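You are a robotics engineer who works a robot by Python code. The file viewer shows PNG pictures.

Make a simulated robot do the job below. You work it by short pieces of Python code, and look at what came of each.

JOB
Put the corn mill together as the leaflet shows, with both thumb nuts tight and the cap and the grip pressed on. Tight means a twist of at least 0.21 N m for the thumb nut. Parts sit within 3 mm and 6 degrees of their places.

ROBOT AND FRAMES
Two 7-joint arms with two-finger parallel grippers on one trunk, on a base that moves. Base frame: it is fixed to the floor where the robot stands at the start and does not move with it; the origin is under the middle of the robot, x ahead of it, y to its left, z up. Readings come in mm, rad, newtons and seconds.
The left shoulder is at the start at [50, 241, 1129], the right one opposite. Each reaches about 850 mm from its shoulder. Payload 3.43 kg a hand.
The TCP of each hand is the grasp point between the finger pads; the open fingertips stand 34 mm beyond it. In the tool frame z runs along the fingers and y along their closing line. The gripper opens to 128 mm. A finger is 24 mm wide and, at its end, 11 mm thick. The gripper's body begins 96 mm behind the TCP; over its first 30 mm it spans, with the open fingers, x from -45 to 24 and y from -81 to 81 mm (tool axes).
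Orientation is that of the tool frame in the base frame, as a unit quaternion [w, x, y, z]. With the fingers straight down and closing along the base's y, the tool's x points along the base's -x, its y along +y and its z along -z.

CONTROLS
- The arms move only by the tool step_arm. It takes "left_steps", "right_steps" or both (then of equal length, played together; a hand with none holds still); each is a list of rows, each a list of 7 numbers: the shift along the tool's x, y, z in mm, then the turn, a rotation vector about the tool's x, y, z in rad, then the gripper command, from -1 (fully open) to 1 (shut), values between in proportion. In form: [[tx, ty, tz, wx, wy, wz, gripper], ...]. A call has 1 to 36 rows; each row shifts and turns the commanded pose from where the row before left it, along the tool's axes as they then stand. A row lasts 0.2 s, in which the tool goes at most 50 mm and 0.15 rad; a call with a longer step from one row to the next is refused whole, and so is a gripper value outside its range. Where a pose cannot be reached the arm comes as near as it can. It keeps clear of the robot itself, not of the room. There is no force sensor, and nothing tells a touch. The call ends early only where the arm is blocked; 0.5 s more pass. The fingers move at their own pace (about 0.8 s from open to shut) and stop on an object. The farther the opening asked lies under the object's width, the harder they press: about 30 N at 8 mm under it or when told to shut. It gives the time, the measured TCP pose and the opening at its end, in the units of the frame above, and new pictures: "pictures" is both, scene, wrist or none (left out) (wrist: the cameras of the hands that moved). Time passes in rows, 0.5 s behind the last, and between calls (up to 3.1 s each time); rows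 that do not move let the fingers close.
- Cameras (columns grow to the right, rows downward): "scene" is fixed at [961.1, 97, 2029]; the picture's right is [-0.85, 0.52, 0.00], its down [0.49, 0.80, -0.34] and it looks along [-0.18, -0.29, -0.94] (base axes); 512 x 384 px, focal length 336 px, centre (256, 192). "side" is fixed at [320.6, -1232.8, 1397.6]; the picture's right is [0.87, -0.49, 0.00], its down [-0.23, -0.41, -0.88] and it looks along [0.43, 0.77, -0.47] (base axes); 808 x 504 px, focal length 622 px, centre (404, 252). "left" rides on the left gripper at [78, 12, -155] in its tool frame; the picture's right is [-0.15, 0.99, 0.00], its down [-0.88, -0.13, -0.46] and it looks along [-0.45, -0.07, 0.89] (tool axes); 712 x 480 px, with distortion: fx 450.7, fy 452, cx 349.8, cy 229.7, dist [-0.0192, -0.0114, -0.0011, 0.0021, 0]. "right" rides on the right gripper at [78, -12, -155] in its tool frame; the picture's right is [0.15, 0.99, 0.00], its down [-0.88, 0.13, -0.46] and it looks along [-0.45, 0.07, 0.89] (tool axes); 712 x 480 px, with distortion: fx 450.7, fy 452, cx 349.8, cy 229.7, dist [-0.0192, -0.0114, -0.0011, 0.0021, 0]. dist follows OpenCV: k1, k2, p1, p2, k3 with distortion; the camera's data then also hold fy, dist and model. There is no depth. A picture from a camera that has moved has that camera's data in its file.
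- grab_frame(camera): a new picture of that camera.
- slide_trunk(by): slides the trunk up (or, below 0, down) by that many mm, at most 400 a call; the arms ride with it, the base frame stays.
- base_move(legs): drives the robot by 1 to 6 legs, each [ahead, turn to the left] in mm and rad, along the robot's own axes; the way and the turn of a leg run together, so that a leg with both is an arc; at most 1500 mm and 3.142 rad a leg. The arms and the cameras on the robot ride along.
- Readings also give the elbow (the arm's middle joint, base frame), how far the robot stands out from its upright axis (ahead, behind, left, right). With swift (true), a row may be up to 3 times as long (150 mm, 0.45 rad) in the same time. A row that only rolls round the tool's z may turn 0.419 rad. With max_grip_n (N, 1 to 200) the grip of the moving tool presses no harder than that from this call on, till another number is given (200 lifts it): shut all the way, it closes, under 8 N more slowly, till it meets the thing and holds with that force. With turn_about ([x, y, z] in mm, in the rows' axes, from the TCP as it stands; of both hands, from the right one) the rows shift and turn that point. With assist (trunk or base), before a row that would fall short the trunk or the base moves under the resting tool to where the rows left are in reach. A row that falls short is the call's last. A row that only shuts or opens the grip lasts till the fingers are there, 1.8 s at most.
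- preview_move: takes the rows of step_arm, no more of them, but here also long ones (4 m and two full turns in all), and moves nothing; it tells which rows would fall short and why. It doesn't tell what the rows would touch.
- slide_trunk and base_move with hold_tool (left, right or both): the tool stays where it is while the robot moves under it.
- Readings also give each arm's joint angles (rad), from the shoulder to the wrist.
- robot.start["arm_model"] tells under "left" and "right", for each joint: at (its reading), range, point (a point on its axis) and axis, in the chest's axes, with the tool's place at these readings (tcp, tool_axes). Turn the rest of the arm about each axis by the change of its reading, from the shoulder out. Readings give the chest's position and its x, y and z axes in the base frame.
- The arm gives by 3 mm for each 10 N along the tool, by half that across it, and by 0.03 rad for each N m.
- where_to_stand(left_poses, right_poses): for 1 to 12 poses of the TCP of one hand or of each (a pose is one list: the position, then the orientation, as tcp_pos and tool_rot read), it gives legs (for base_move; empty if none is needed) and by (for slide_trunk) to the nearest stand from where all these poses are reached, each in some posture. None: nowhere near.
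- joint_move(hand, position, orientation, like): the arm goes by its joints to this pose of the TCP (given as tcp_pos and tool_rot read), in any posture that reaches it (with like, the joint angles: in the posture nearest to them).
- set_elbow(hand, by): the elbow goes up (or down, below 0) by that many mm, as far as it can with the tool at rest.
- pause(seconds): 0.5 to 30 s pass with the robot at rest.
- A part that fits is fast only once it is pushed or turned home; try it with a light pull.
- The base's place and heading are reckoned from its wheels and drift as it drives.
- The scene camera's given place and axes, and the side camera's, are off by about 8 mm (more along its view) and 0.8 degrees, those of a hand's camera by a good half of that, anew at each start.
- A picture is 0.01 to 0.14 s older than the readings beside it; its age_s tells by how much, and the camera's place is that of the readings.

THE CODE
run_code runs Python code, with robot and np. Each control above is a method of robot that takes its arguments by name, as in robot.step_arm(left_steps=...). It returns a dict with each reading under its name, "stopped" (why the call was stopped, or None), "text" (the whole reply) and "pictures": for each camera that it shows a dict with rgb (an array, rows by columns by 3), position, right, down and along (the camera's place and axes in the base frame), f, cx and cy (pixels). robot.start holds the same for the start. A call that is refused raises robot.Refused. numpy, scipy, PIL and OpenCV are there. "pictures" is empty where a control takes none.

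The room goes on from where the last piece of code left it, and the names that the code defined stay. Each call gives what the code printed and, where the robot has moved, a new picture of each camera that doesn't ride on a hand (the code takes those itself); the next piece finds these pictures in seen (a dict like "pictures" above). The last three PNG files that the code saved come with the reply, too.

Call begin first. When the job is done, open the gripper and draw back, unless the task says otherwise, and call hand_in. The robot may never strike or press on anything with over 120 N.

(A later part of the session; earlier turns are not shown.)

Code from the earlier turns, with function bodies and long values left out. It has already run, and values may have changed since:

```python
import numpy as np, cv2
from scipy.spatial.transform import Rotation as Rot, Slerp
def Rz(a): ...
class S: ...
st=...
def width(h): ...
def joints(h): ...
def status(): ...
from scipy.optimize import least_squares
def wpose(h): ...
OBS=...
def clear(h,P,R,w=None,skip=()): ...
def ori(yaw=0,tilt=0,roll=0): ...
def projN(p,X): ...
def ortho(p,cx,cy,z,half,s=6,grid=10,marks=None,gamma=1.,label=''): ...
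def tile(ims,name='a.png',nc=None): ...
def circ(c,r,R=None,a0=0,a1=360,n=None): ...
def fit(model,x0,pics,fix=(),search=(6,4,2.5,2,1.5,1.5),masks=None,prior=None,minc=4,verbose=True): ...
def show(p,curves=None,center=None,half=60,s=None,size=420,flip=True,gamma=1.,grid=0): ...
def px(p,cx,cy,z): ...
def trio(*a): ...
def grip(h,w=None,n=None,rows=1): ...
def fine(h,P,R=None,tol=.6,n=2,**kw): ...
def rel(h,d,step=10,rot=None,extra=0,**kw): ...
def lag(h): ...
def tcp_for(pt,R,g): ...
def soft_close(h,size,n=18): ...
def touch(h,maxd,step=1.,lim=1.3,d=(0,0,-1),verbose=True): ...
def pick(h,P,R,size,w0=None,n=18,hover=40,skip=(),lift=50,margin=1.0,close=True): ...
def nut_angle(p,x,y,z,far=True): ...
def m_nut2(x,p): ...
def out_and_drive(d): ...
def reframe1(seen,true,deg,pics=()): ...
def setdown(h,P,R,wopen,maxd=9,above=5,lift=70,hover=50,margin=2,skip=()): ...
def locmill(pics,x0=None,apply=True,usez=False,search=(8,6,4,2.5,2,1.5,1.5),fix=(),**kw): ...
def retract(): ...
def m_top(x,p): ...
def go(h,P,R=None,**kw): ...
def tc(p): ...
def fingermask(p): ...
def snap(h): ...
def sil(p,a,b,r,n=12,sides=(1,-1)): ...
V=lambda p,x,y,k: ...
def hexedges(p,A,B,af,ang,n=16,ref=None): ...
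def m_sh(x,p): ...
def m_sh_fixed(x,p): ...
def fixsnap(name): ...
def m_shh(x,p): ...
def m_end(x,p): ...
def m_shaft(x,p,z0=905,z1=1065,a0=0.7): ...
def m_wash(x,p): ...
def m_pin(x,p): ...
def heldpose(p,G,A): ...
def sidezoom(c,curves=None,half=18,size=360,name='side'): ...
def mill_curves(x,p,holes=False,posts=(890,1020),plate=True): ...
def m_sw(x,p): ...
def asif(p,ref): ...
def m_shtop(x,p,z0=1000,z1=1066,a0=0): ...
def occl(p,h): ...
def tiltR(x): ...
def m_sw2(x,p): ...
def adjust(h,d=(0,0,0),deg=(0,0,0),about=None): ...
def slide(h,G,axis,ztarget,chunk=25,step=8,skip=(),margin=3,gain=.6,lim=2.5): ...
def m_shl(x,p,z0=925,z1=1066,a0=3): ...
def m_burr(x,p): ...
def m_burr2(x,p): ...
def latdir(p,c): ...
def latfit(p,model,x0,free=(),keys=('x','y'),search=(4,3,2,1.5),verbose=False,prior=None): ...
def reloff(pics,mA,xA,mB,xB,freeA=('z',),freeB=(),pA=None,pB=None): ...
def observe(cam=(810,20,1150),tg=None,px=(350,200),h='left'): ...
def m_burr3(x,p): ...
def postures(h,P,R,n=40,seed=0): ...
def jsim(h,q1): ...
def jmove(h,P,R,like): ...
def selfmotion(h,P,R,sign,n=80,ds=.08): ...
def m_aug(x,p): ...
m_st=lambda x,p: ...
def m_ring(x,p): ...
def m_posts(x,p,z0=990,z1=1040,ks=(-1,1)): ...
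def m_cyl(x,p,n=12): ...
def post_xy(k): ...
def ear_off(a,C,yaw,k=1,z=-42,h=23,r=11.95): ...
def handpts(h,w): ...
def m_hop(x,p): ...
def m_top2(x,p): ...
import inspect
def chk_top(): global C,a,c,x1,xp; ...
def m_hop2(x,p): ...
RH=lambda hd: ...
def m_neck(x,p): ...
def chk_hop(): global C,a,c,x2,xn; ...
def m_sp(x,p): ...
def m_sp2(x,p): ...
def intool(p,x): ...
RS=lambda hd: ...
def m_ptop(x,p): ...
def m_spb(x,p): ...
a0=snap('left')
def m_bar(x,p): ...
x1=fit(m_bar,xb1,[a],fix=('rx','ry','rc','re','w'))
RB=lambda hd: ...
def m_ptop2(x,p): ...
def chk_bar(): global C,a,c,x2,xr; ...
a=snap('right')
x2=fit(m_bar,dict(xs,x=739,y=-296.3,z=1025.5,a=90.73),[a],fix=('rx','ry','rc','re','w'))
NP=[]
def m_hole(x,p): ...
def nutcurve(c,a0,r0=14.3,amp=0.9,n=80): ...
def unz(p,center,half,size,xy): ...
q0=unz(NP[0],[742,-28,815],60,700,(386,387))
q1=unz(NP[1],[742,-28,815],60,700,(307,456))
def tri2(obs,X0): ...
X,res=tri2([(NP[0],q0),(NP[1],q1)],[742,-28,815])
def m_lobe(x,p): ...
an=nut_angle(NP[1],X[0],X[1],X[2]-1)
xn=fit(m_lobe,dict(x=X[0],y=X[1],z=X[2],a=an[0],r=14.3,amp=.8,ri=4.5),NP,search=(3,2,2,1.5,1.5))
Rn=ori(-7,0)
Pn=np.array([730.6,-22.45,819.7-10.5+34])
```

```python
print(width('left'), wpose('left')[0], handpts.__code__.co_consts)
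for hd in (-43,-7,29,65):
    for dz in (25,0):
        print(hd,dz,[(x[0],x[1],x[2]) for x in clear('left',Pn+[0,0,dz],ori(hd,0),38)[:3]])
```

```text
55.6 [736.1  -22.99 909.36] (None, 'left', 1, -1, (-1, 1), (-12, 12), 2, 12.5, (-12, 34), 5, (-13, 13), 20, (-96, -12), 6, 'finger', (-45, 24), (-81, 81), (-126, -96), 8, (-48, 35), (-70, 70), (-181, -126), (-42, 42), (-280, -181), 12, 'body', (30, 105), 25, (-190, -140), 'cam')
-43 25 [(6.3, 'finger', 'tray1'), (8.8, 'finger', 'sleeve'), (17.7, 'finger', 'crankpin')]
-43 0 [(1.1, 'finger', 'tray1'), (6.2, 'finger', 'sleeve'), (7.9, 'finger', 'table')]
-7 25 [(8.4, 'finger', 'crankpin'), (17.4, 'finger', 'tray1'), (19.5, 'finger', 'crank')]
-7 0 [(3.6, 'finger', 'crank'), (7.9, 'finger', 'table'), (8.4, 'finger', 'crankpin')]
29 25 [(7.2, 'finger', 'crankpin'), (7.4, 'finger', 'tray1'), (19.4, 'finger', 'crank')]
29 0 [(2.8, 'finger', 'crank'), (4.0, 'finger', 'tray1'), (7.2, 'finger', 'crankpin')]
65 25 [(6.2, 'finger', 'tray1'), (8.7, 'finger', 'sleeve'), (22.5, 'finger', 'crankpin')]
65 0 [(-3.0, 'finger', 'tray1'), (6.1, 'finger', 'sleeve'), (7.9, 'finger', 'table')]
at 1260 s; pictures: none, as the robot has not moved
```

```python
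grip('left',38); print(width('left'))
assert width('left')<40
go('left',Pn+[0,0,25],Rn,margin=3); fine('left',Pn+[0,0,25],Rn,n=1,margin=3)
a0=snap('left'); x1=fit(m_lobe,xn,[a0],fix=('z','r','amp','ri'),search=(3,2,2,1.5,1.5))
Pn[:2]=[x1['x'],x1['y']]
go('left',Pn,Rn,margin=2,step=8); fine('left',Pn,Rn,n=1,margin=2)
a=snap('left'); x2=fit(m_lobe,x1,[a],fix=('z','r','amp','ri'),search=(3,2,2,1.5,1.5)); print(intool(a,x2))
tile([show(a,m_lobe(x2,a),center=X,half=110,size=800)])
```

```text
39.0
x=730.60 y=-22.48 z=819.62 a=29.17(±1.00) r=14.05 amp=0.68 ri=4.58 | inl 85/89 rms 0.35
x=730.72 y=-22.43 z=819.62 a=29.20(±0.90) r=14.05 amp=0.68 ri=4.58 | inl 84/89 rms 0.35
[-0.32 -0.55 22.96]
at 1265 s; pictures: scene, side, a.png
```

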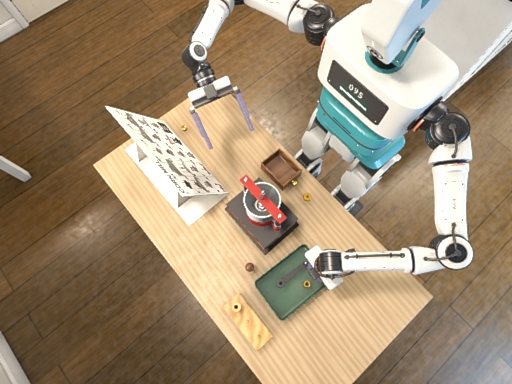

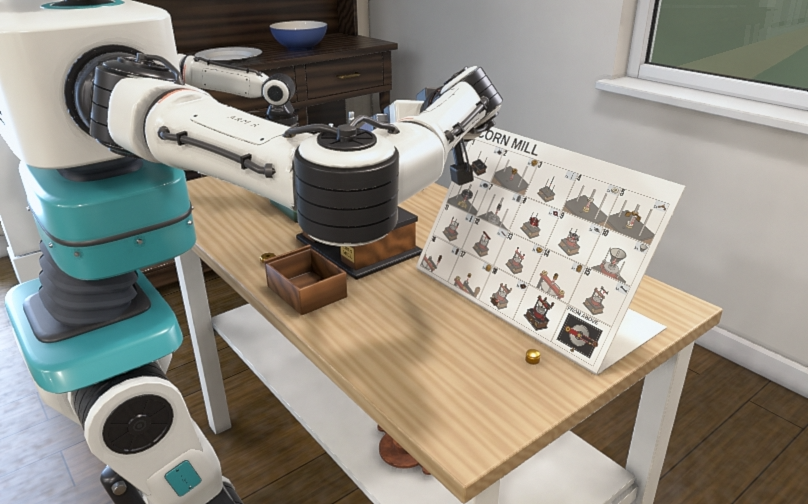

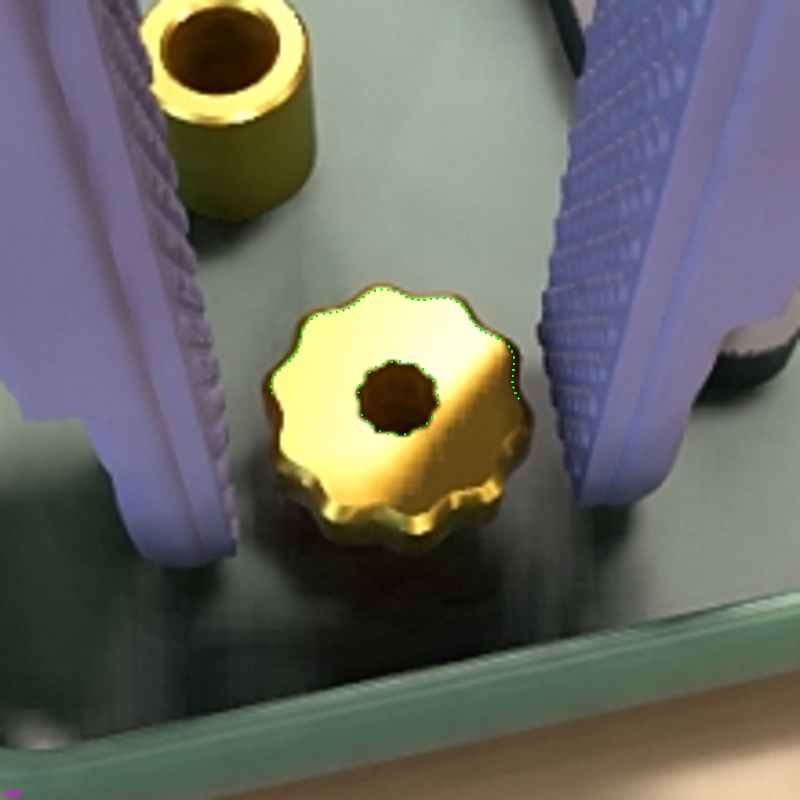

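```python
rel('left',[0,-0.4,0.4],3)
soft_close('left',29,20); print(width('left'))
b=snap('left'); xs=fit(m_lobe,x2,[b],fix=('z','r','amp','ri'),search=(3,2,2,1.5,1.5)); Gn=intool(b,xs); Rgn=b['R']; print(Gn)
rel('left',[0,0,15],5); rel('left',[0,0,55],15)
a=snap('left'); C=a['P']+a['R']@Gn
x2=fit(m_lobe,dict(xs,x=C[0],y=C[1],z=C[2]),[a],fix=('z','r','amp','ri'),search=(3,2,2,1.5,1.5)); print(intool(a,x2),width('left'))
tile([show(b,m_lobe(xs,b),center=X,half=70,size=600),show(a,m_lobe(x2,a),center=C,half=70,size=600)])
```

```text
28.9
x=731.00 y=-22.05 z=819.62 a=29.38(±1.06) r=14.05 amp=0.68 ri=4.58 | inl 67/89 rms 0.30
[-0.61 -0.01 24.83]
x=732.31 y=-22.41 z=888.98 a=29.77(±1.03) r=14.05 amp=0.68 ri=4.58 | inl 67/89 rms 0.32
[-0.61 -0.05 24.83] 28.9
at 1271 s; pictures: scene, side, a.png
```

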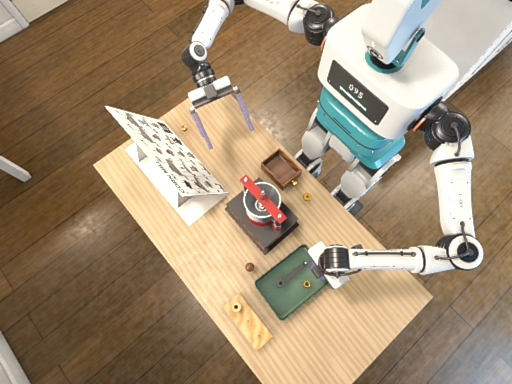

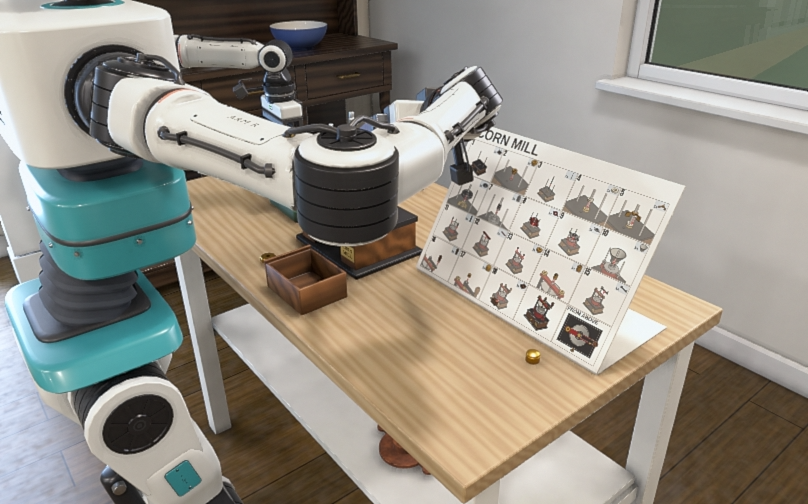

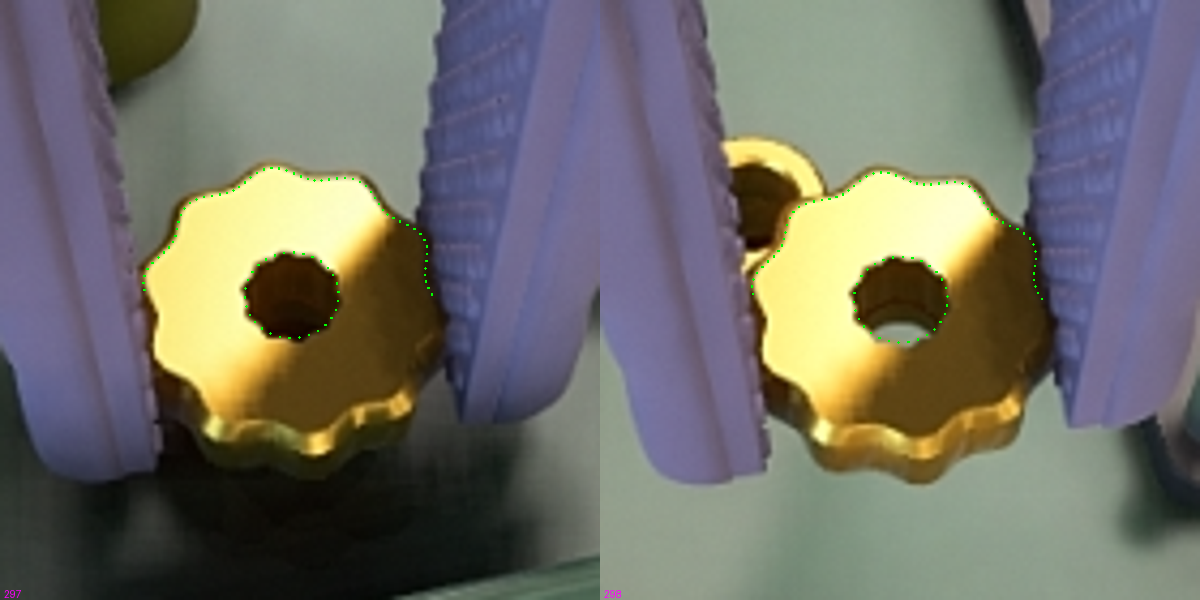

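```python
OBS['postL']=('cyl',738.3,-218.5,880,1045,4.2); OBS['postR']=('cyl',740.3,-374.4,880,1045,4.2); OBS['shaft']=('cyl',739.3,-296.5,883,1088,7)
Gn=np.array([-0.3,0,24.1]); Rn=ori(0,0)
go('left',[735,-40,1080],Rn)
go('left',tcp_for([738.3,-218.5,1085],Rn,Gn),Rn,margin=5)
go('left',tcp_for([738.3,-218.5,1066],Rn,Gn),Rn,margin=3,step=10); fine('left',tcp_for([738.3,-218.5,1066],Rn,Gn),Rn,n=1,margin=3)
a=snap('left'); c=snap('right'); C=a['P']+a['R']@Gn; status()
x2=fit(m_lobe,dict(xs,x=C[0],y=C[1],z=C[2],a=36.4),[a],fix=('z','r','amp','ri'),search=(3,2,2,1.5,1.5)); print(intool(a,x2))
tile([show(a,m_lobe(x2,a),center=C-[0,0,15],half=80,size=700),show(c,None,center=C-[0,0,15],half=40,size=700)])
```

```text
left [849.2, -40.4, 1088.9] [0.0, 0.011, 1.0, 0.0] w 28.9 q [1.723, 0.403, -1.457, 1.47, 1.696, -1.756, 1.086] el [698.0, 212.4, 1270.3]
right [796.1, -338.7, 1095.3] [0.38, -0.474, 0.719, 0.338] w 127.8 q [1.262, 1.372, -1.262, 1.909, 2.419, -0.934, -0.963] el [469.3, -667.0, 1202.2]
base [350.5, -124.3, -0.017] chest [352.4, -122.8, 1221.8] trunk [-394.0, 7.0] out [540.0, 280.0, 409.0, 604.0] t 1277.5
x=738.35 y=-218.85 z=1065.35 a=36.18(±1.03) r=14.05 amp=0.68 ri=4.58 | inl 71/89 rms 0.35
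[-0.15  0.06 24.1 ]
at 1278 s; pictures: scene, side, a.png
```

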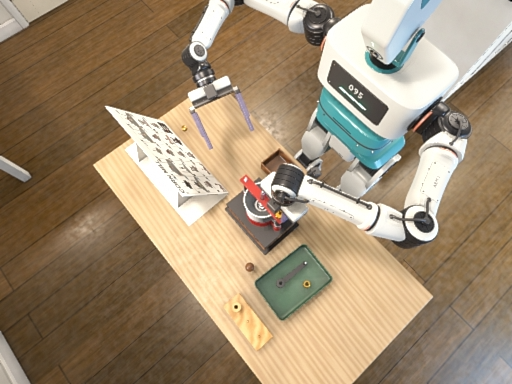

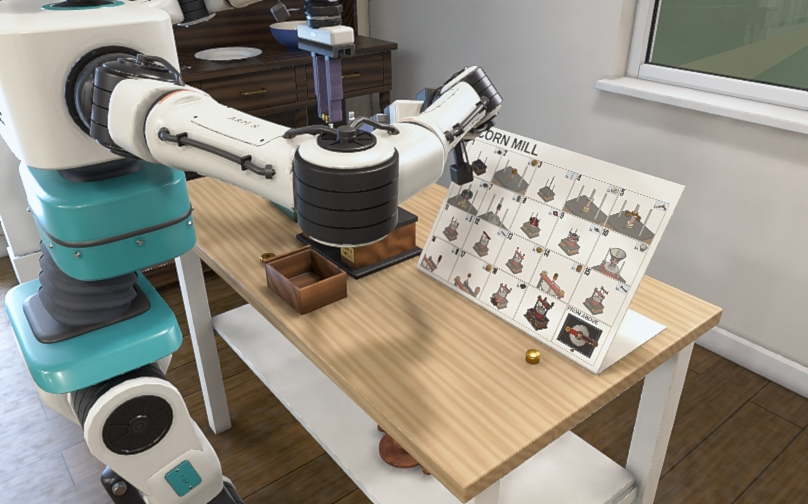

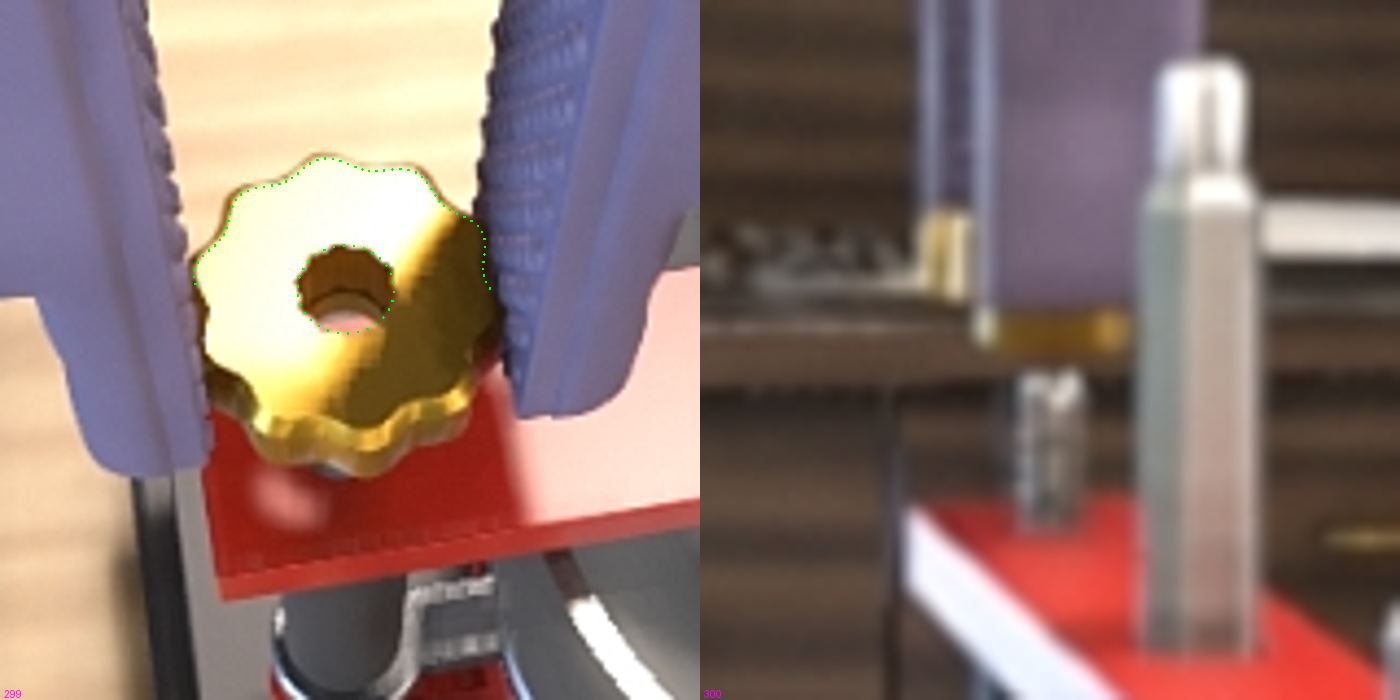

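```python
rel('left',[-0.3,0,18],6)
a=snap('left'); C=a['P']+a['R']@Gn
x2=fit(m_lobe,dict(xs,x=C[0],y=C[1],z=C[2],a=36.4),[a],fix=('z','r','amp','ri'),search=(3,2,2,1.5,1.5)); print(intool(a,x2))
def m_thr(x,p):
    c=np.array([x['x'],x['y'],0]); return sil(p,c+[0,0,1027.5],c+[0,0,1038],x['r'],14)
po,l=latfit(a,m_thr,dict(x=738.3,y=-218.5,r=3.85),('r',)); print(po,l, l@[po['x']-x2['x'],po['y']-x2['y']])
tile([show(a,m_lobe(x2,a)+m_thr(po,a),center=C-[0,0,25],half=70,size=800)])
```

```text
x=737.65 y=-217.83 z=1083.87 a=36.09(±1.03) r=14.05 amp=0.68 ri=4.58 | inl 70/89 rms 0.33
[-0.13  0.06 24.1 ]
{'x': np.float64(738.2307960674665), 'y': np.float64(-218.94287914111345), 'r': 4.3290472235373025} [0.15 0.99] -1.0090596475925981
at 1279 s; pictures: scene, side, a.png
```

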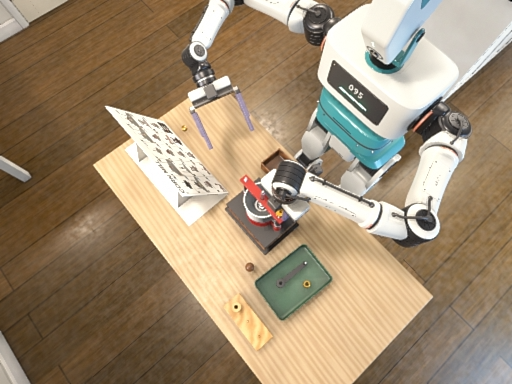

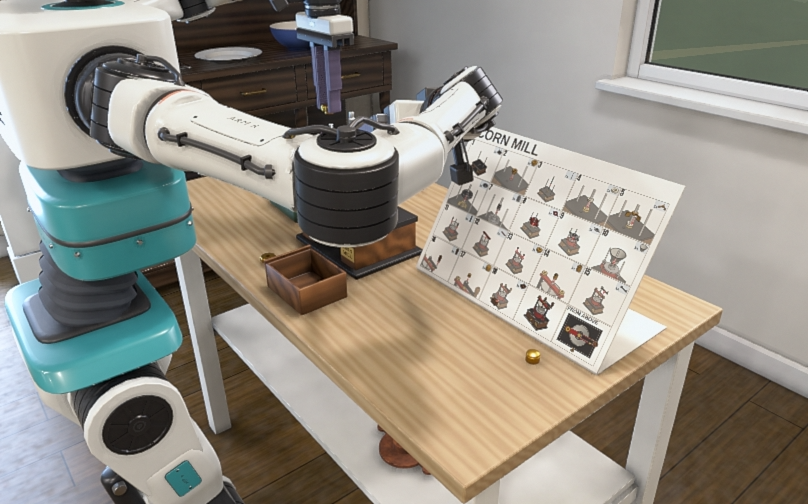

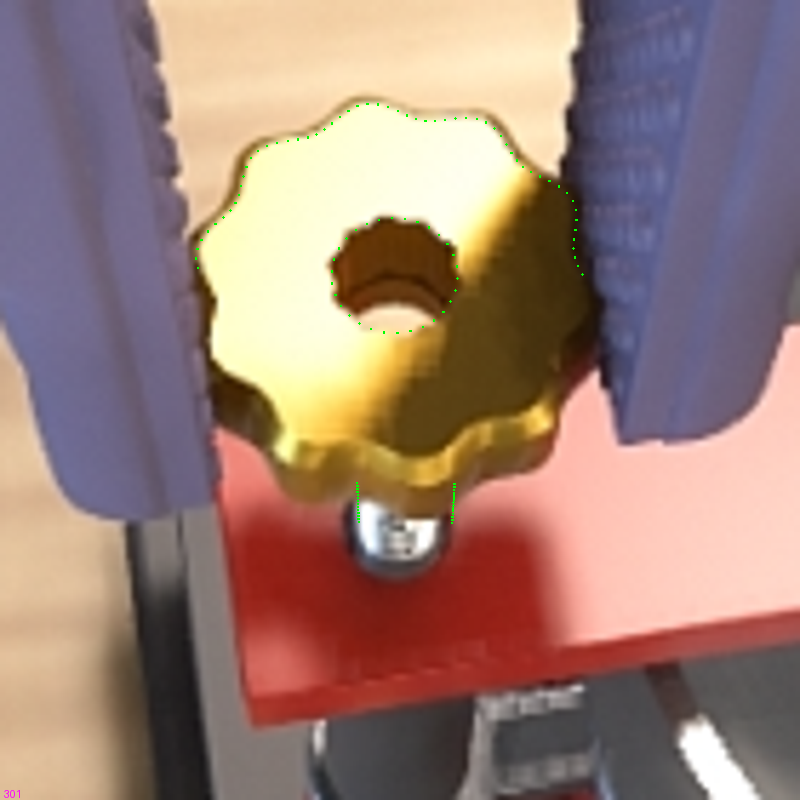

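```python
rel('left',[0.2,-0.7,-18],6)
c0=snap('right'); print(wpose('left')[0]+wpose('left')[1]@Gn)
r=touch('left',22,1.2,lim=1.6)
a=snap('left'); c=snap('right'); C=a['P']+a['R']@Gn; print(C)
x2=fit(m_lobe,dict(xs,x=C[0],y=C[1],z=C[2],a=36.4),[a],fix=('z','r','amp','ri'),search=(3,2,2,1.5,1.5)); print(intool(a,x2))
tile([show(c0,None,center=[738,-218,1045],half=40,size=600),show(c,None,center=[738,-218,1045],half=40,size=600),show(a,m_lobe(x2,a),center=C,half=60,size=600)])
```

```text
[ 737.87 -219.51 1065.29]
touch [(1.2, 0.9), (2.4, 0.6), (3.6, 0.1), (4.8, 0.4), (6.0, -0.6), (7.2, -0.1), (8.4, 0.0), (9.6, -0.4), (10.8, -0.5), (12.0, 0.1), (13.2, 0.7), (14.4, -0.8), (15.6, -1.1), (16.8, -0.0), (18.0, 1.5), (19.2, 2.6)] HIT pos [ 737.93 -217.64 1072.83]
[ 738.3  -217.83 1048.78]
x=738.10 y=-217.74 z=1048.78 a=36.11(±1.01) r=14.05 amp=0.68 ri=4.58 | inl 69/89 rms 0.33
[-0.1   0.09 24.1 ]
at 1288 s; pictures: scene, side, a.png
```

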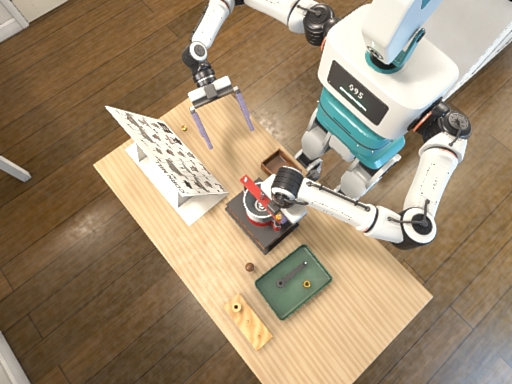

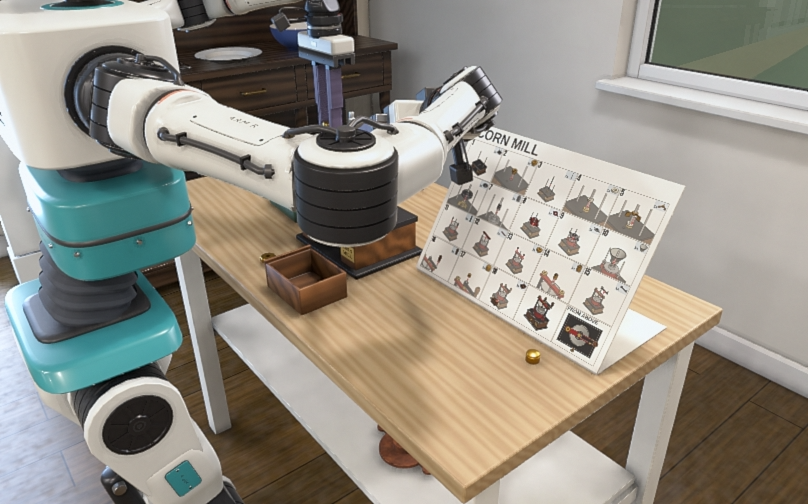

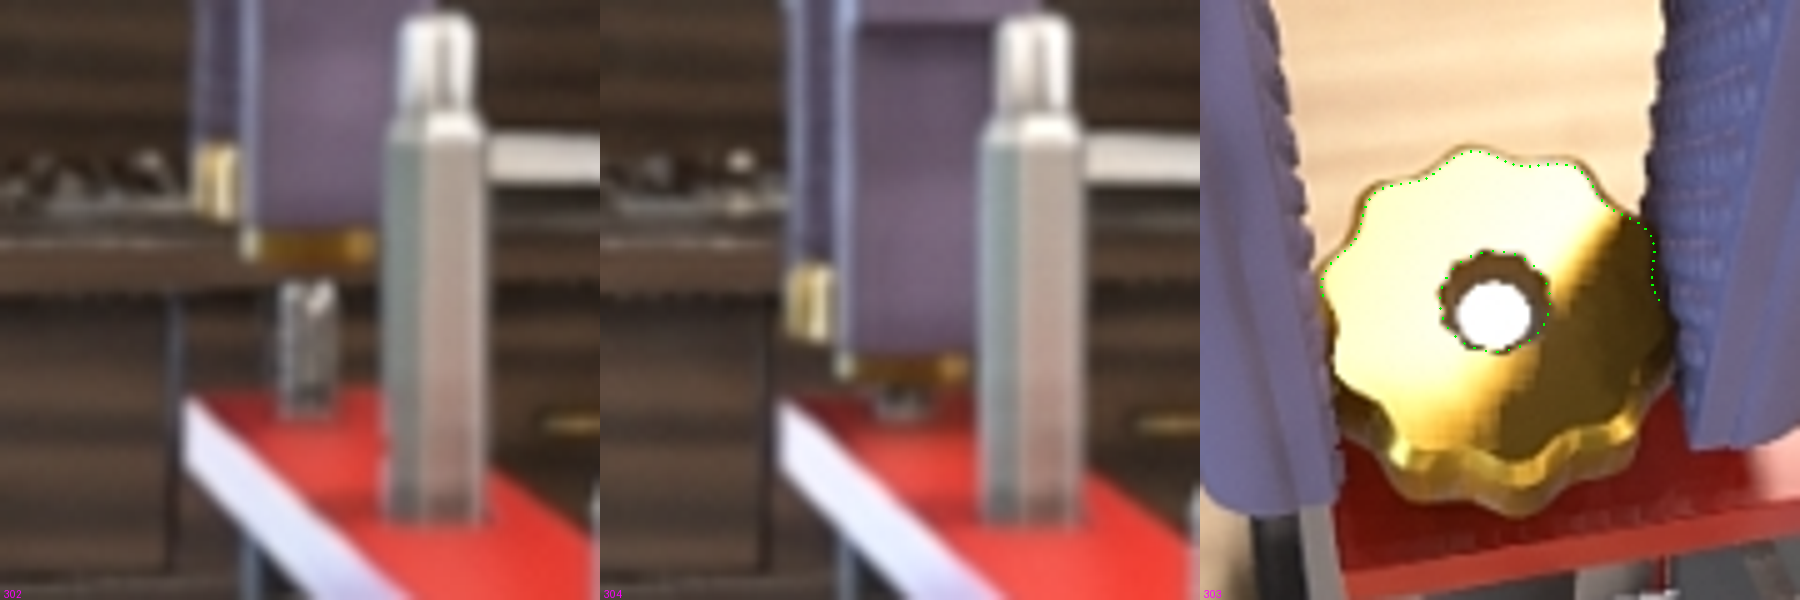

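```python
print(lag('left'), type(st.cmd['left']), st.cmd['left'])
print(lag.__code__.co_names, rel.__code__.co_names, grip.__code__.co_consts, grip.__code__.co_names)
```

```text
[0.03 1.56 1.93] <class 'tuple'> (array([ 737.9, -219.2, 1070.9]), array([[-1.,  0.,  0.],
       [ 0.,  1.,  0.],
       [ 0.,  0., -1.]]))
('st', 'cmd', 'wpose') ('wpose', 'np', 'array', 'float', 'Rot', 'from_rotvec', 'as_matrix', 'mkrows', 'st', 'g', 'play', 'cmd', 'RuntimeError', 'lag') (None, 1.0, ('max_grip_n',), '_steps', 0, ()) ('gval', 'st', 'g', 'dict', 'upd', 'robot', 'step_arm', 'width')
at 1288 s; pictures: none, as the robot has not moved
```

```python
def rlag(h):
    P,R=wpose(h); return Rot.from_matrix(R@st.cmd[h][1].T).as_rotvec()
def heading(R): return np.degrees(np.arctan2(-R[1,0],-R[0,0]))
def nutrel(h,G,ref):
    p=snap(h); C=p['P']+p['R']@G; hd=heading(p['R'])
    best=None
    an=nut_angle(p,C[0],C[1],C[2]-1)
    x=fit(m_lobe,dict(ref,x=C[0],y=C[1],z=C[2],a=an[0]),[p],fix=('z','r','amp','ri'),search=(2,2,1.5,1.5),verbose=False)
    return (x['a']-hd+18)%36-18,p,x
def screw(h,G,total,step=15,pre=1.0,qlim=2.85,log=None,tw=0.02):
    done=0; w0=width(h); out=[]
    while done<total-1e-6:
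        q=joints(h)[6]
        if abs(q-np.radians(step))>qlim and q<0: print('joint end'); break
        l=lag(h); dz=float(np.clip(0.5*(l[2]-pre),-0.6,0.6))
        rel(h,[0.3*l[0],0.3*l[1],dz],5,rot=[0,0,-np.radians(step)]); done+=step
        P,R=wpose(h); l=lag(h); rl=rlag(h); da,p,x=nutrel(h,G,xs)
        row=[done,round(heading(R),1),round((P+R@G)[2],1),np.round(l,1).tolist(),round(rl[2]*1000,1),width(h),round(da,1),round(joints(h)[6],2)]
        print(row); out.append(p)
        if abs(rl[2])>tw or abs(da)>4: print('stop'); break
    return out
grip('left',None,12); rel('left',[0,0.7,0.5],3)
print(nutrel('left',Gn,xs)[0],rlag('left'))
ps=screw('left',Gn,120)
c=snap('right'); a=ps[-1]
tile([show(c,None,center=[738,-218,1045],half=40,size=600),show(a,None,center=a['P']+a['R']@Gn,half=90,size=600)])
```

```text
-0.19464453565818474 [ 0. -0.  0.]
[15, np.float64(-15.0), np.float64(1048.3), [0.2, 0.1, 0.8], np.float64(0.1), 29.0, np.float64(-0.0), np.float64(0.83)]
[30, np.float64(-29.9), np.float64(1048.3), [0.1, 0.3, 0.9], np.float64(2.4), 29.0, np.float64(0.3), np.float64(0.57)]
[45, np.float64(-44.8), np.float64(1048.4), [0.2, 0.2, 1.1], np.float64(3.8), 29.0, np.float64(-0.0), np.float64(0.31)]
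[60, np.float64(-59.6), np.float64(1048.1), [0.4, 0.8, 0.7], np.float64(6.3), 29.0, np.float64(0.5), np.float64(0.05)]
[75, np.float64(-74.7), np.float64(1047.9), [0.1, 0.4, 0.6], np.float64(4.4), 29.0, np.float64(-0.0), np.float64(-0.21)]
[90, np.float64(-90.0), np.float64(1047.9), [0.4, 0.5, 0.8], np.float64(0.0), 29.0, np.float64(0.3), np.float64(-0.48)]
[105, np.float64(-105.0), np.float64(1047.9), [-0.0, -0.1, 0.9], np.float64(-0.1), 29.0, np.float64(0.1), np.float64(-0.74)]
[120, np.float64(-119.9), np.float64(1048.1), [0.1, -0.1, 1.1], np.float64(0.9), 29.0, np.float64(-4.5), np.float64(-1.0)]
stop
at 1296 s; pictures: scene, side, a.png
```

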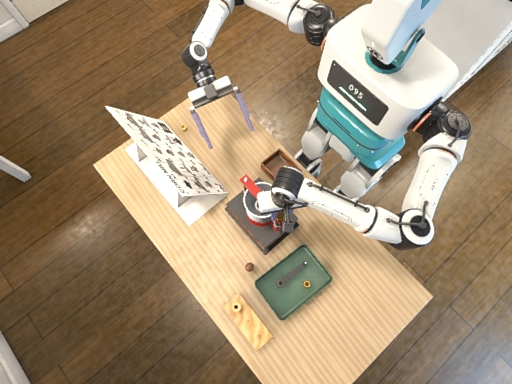

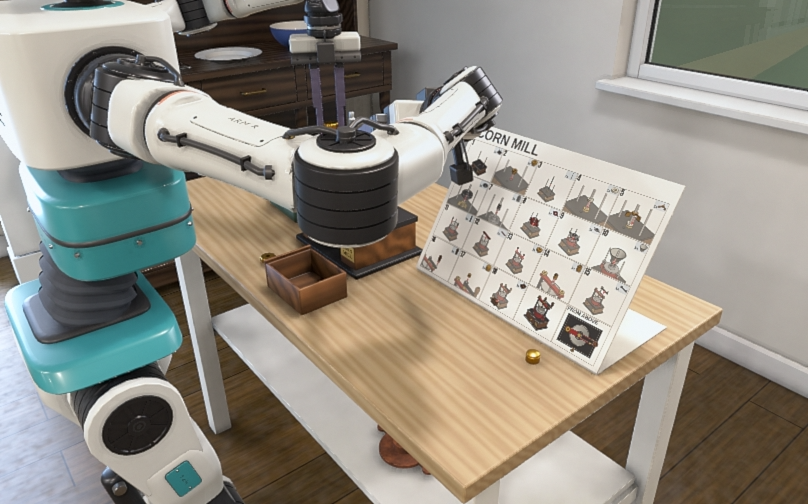

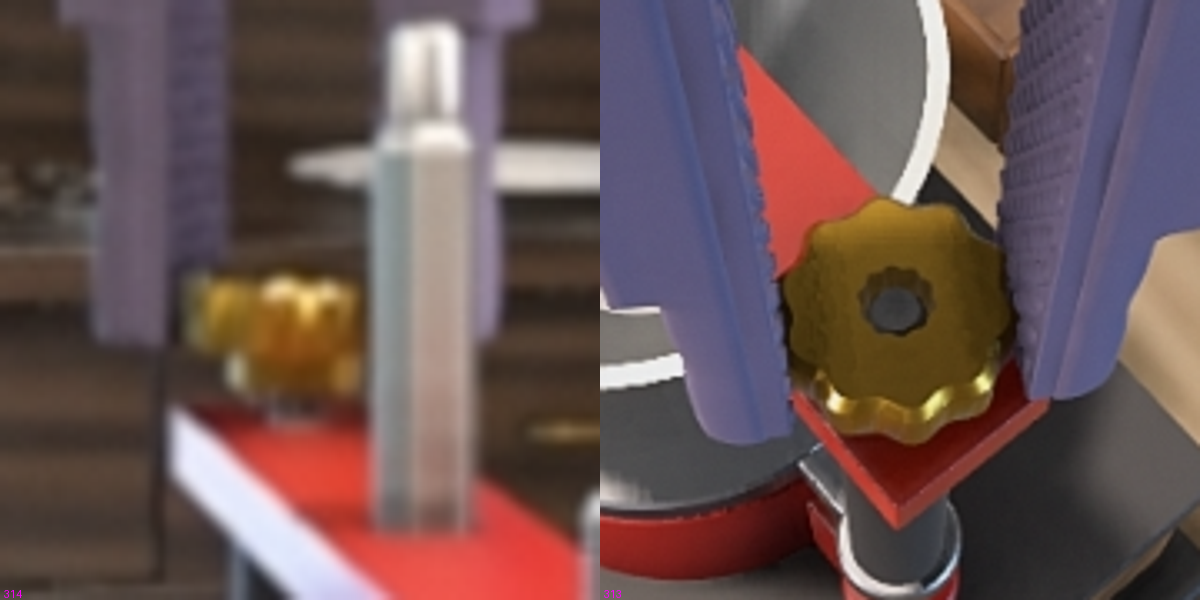

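```python
def screw(h,G,total,step=15,pre=1.0,qlim=2.85,tw=0.016,dw=0.35,pic=True):
    done=0; w0=width(h); out=[]
    while done<total-1e-6:
        q=joints(h)[6]
        if q-np.radians(step)<-qlim: print('joint end'); break
        l=lag(h); dz=float(np.clip(0.5*(l[2]-pre),-0.6,0.6))
        rel(h,[0.3*l[0],0.3*l[1],dz],5,rot=[0,0,-np.radians(step)]); done+=step
        P,R=wpose(h); l=lag(h); rl=rlag(h); da=0
        if pic:
            try: da,p,x=nutrel(h,G,xs); out.append(p)
            except Exception as e: da=np.nan
        print('%4d hd %6.1f z %6.1f lag %s tw %5.1f w %.1f da %5.1f q7 %.2f'%(done,heading(R),(P+R@G)[2],np.round(l,1),rl[2]*1000,width(h),da,joints(h)[6]))
        if abs(rl[2])>tw or abs(width(h)-w0)>dw: print('stop'); break
    return out
ps=screw('left',Gn,105)
c=snap('right'); a=ps[-1]
tile([show(c,None,center=[738,-218,1045],half=40,size=600),show(a,None,center=a['P']+a['R']@Gn,half=90,size=600)])
```

```text
15 hd -134.7 z 1048.2 lag [ 0.1 -1.5  1.2] tw   4.9 w 29.0 da   0.8 q7 -1.26
  30 hd -149.8 z 1048.1 lag [ 0.1 -0.7  1. ] tw   2.9 w 29.0 da   0.2 q7 -1.52
  45 hd -164.7 z 1047.9 lag [ 0.1 -0.7  0.8] tw   5.2 w 29.0 da   0.5 q7 -1.78
  60 hd -180.0 z 1048.1 lag [ 0.  -0.5  1.1] tw   0.8 w 29.0 da   0.8 q7 -2.05
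  75 hd  165.2 z 1048.3 lag [-0.2 -0.9  1.3] tw   2.7 w 29.0 da   0.4 q7 -2.31
  90 hd  150.3 z 1048.0 lag [-0.9 -0.3  0.8] tw   5.5 w 29.0 da   0.1 q7 -2.57
 105 hd  135.1 z 1047.8 lag [-0.9 -0.3  0.7] tw   2.0 w 29.0 da   0.5 q7 -2.83
at 1303 s; pictures: scene, side, a.png
```

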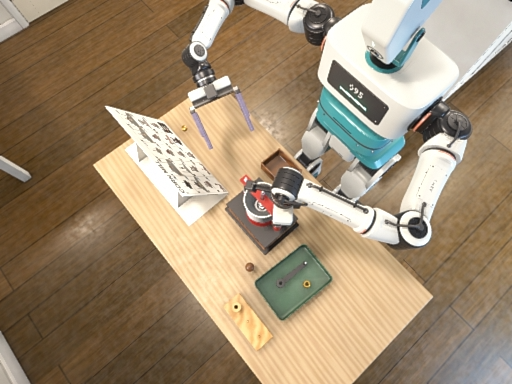

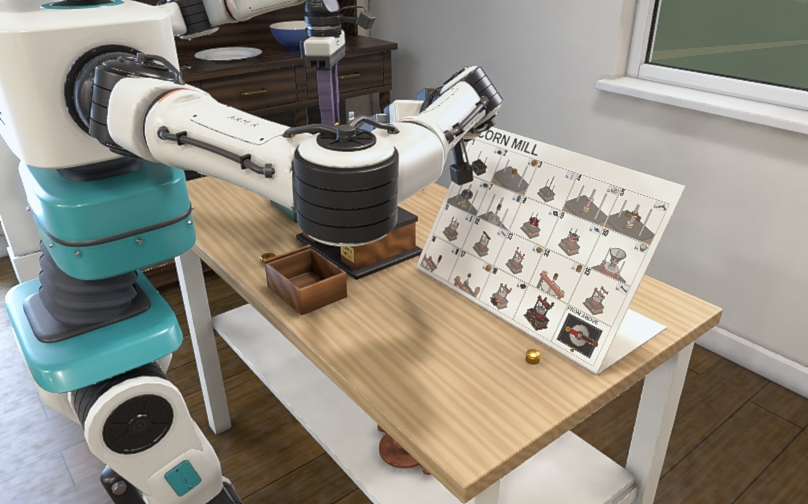

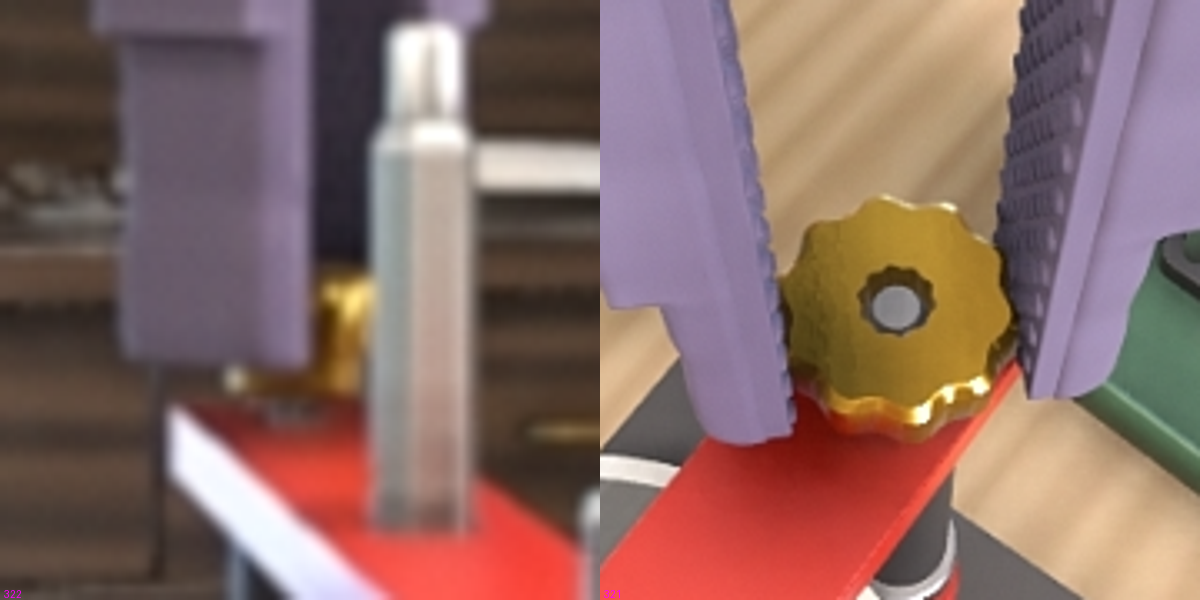

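```python
def regrip(h,G,back=324,n=12,dz=0):
    l=lag(h); rel(h,l,3); grip(h,None,6); grip(h,39)
    if width(h)<36: grip(h,39)
    assert width(h)>36
    for k in range(3): rel(h,[0,0,dz/3],5,rot=[0,0,np.radians(back/3)])
    da,p,x=nutrel(h,G,xs); g=intool(p,x); print('before close: da %.1f'%da,g,'q7',joints(h)[6])
    if abs(da)<8 and np.hypot(g[0]-G[0],g[1]-G[1])<3:
        d=p['R']@np.array([0.5*(g[0]-G[0]),g[1]-G[1],0]); rel(h,d,3,rot=[0,0,np.radians(da)])
    else: raise RuntimeError('check')
    soft_close(h,29,n); da,p,x=nutrel(h,G,xs); print('closed',width(h),'da %.1f'%da,intool(p,x),lag(h)); return p
a=regrip('left',Gn)
c=snap('right')
tile([show(c,None,center=[738,-218,1045],half=40,size=600),show(a,None,center=a['P']+a['R']@Gn,half=90,size=600)])
```

```text
before close: da -2.2 [-0.81 -0.66 24.1 ] q7 2.82
closed 28.9 da 2.2 [-0.73 -0.04 24.1 ] [ 0.19  0.05 -0.37]
at 1320 s; pictures: scene, side, a.png
```

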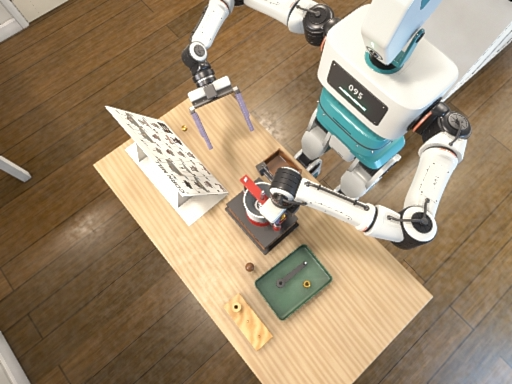

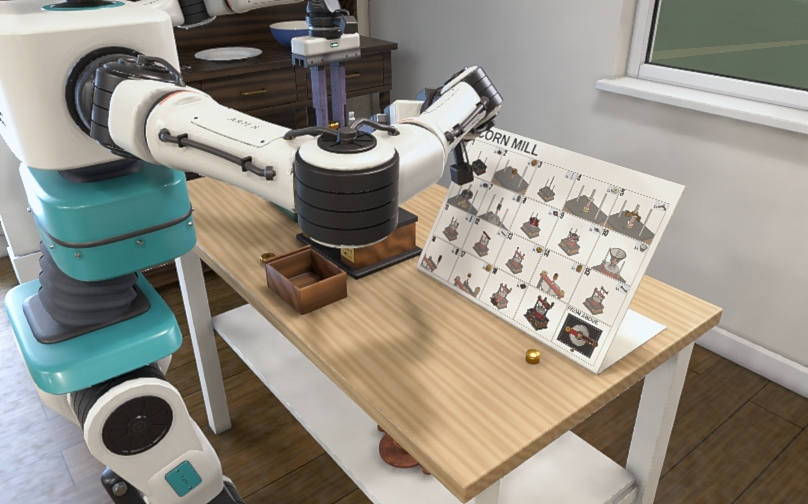

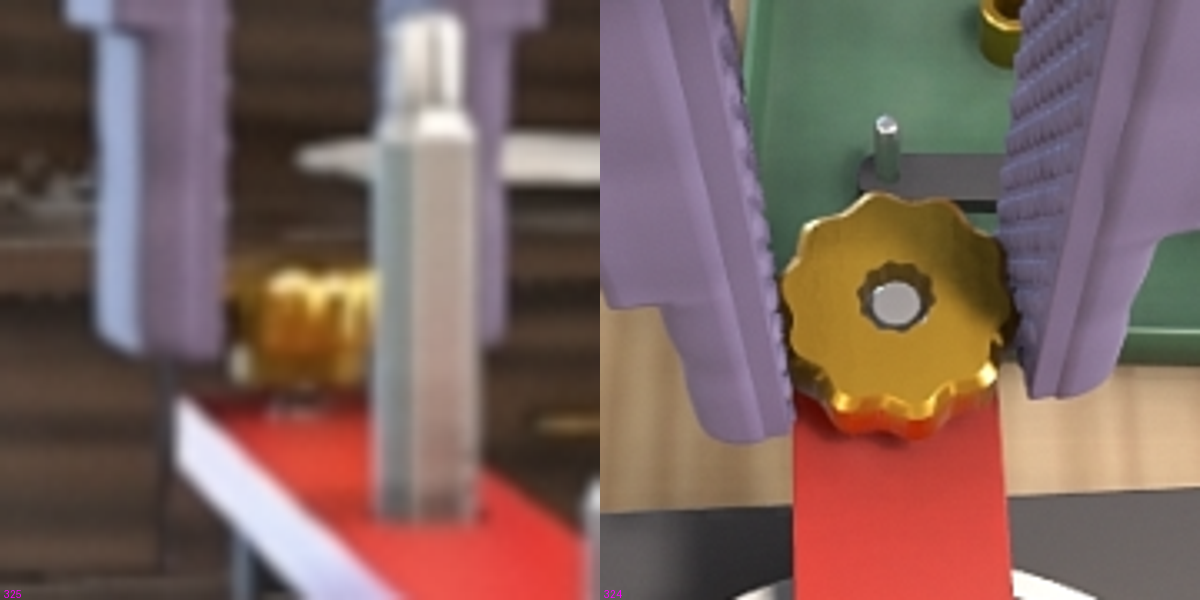

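```python
ps=screw('left',Gn,315,pre=0.8)
c=snap('right'); a=ps[-1]
tile([show(c,None,center=[738,-218,1045],half=40,size=600),show(a,None,center=a['P']+a['R']@Gn,half=90,size=600)])
```

```text
15 hd   81.7 z 1047.2 lag [ 0.2  0.3 -0. ] tw  -1.2 w 29.0 da   1.7 q7 2.51
  30 hd   66.6 z 1046.4 lag [-0.1 -0.5 -0.5] tw  -2.9 w 29.0 da   1.1 q7 2.25
  45 hd   51.9 z 1046.8 lag [-0.5 -0.8  0.5] tw   1.4 w 29.0 da   0.9 q7 2.00
  60 hd   36.9 z 1046.6 lag [-0.6 -0.4  0.4] tw   2.5 w 29.0 da   1.3 q7 1.74
  75 hd   21.7 z 1046.3 lag [-0.9 -0.6  0.3] tw  -2.2 w 29.0 da   0.7 q7 1.48
  90 hd    6.8 z 1046.8 lag [-0.7  0.2  1.1] tw  -0.5 w 28.8 da   0.7 q7 1.22
 105 hd   -8.1 z 1046.7 lag [-0.3  0.4  0.8] tw   1.8 w 28.6 da   0.9 q7 0.96
 120 hd  -23.2 z 1046.4 lag [-0.9  0.9  0.6] tw  -0.1 w 28.6 da   0.7 q7 0.70
 135 hd  -38.4 z 1046.5 lag [-0.6  0.3  0.8] tw  -3.0 w 28.6 da   0.2 q7 0.44
 150 hd  -53.0 z 1046.5 lag [-0.1  0.6  0.7] tw   3.9 w 28.6 da   0.2 q7 0.18
 165 hd  -68.2 z 1046.4 lag [1.  1.  0.8] tw   0.9 w 28.8 da   0.2 q7 -0.09
 180 hd  -83.4 z 1045.2 lag [ 1.1  1.4 -0.5] tw  -3.7 w 29.2 da   0.4 q7 -0.35
 195 hd  -98.0 z 1045.2 lag [1.3 1.4 0.2] tw   4.4 w 29.1 da   0.5 q7 -0.61
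 210 hd -113.2 z 1044.3 lag [ 0.4 -0.1 -0.5] tw  -0.1 w 29.1 da   0.8 q7 -0.88
 225 hd -128.3 z 1044.0 lag [ 0.5 -0.1 -0.1] tw  -1.1 w 29.0 da   1.1 q7 -1.15
 240 hd -142.9 z 1043.9 lag [ 0.3 -0.5  0.2] tw   6.1 w 28.8 da   1.0 q7 -1.40
 255 hd -158.2 z 1044.8 lag [ 1.2 -0.3  1.4] tw   0.4 w 28.8 da   1.0 q7 -1.67
 270 hd -172.9 z 1044.4 lag [ 0.8 -0.4  0.8] tw   6.0 w 29.1 da  -7.0 q7 -1.93
 285 hd  171.7 z 1044.8 lag [ 0.3 -0.   1.2] tw  -0.9 w 29.1 da   0.4 q7 -2.20
 300 hd  156.7 z 1043.7 lag [ 0.4 -0.5 -0.1] tw  -1.1 w 29.1 da   0.0 q7 -2.46
 315 hd  142.1 z 1043.5 lag [ 0.2 -0.1  0.1] tw   5.8 w 29.2 da   0.0 q7 -2.72
at 1340 s; pictures: scene, side, a.png
```

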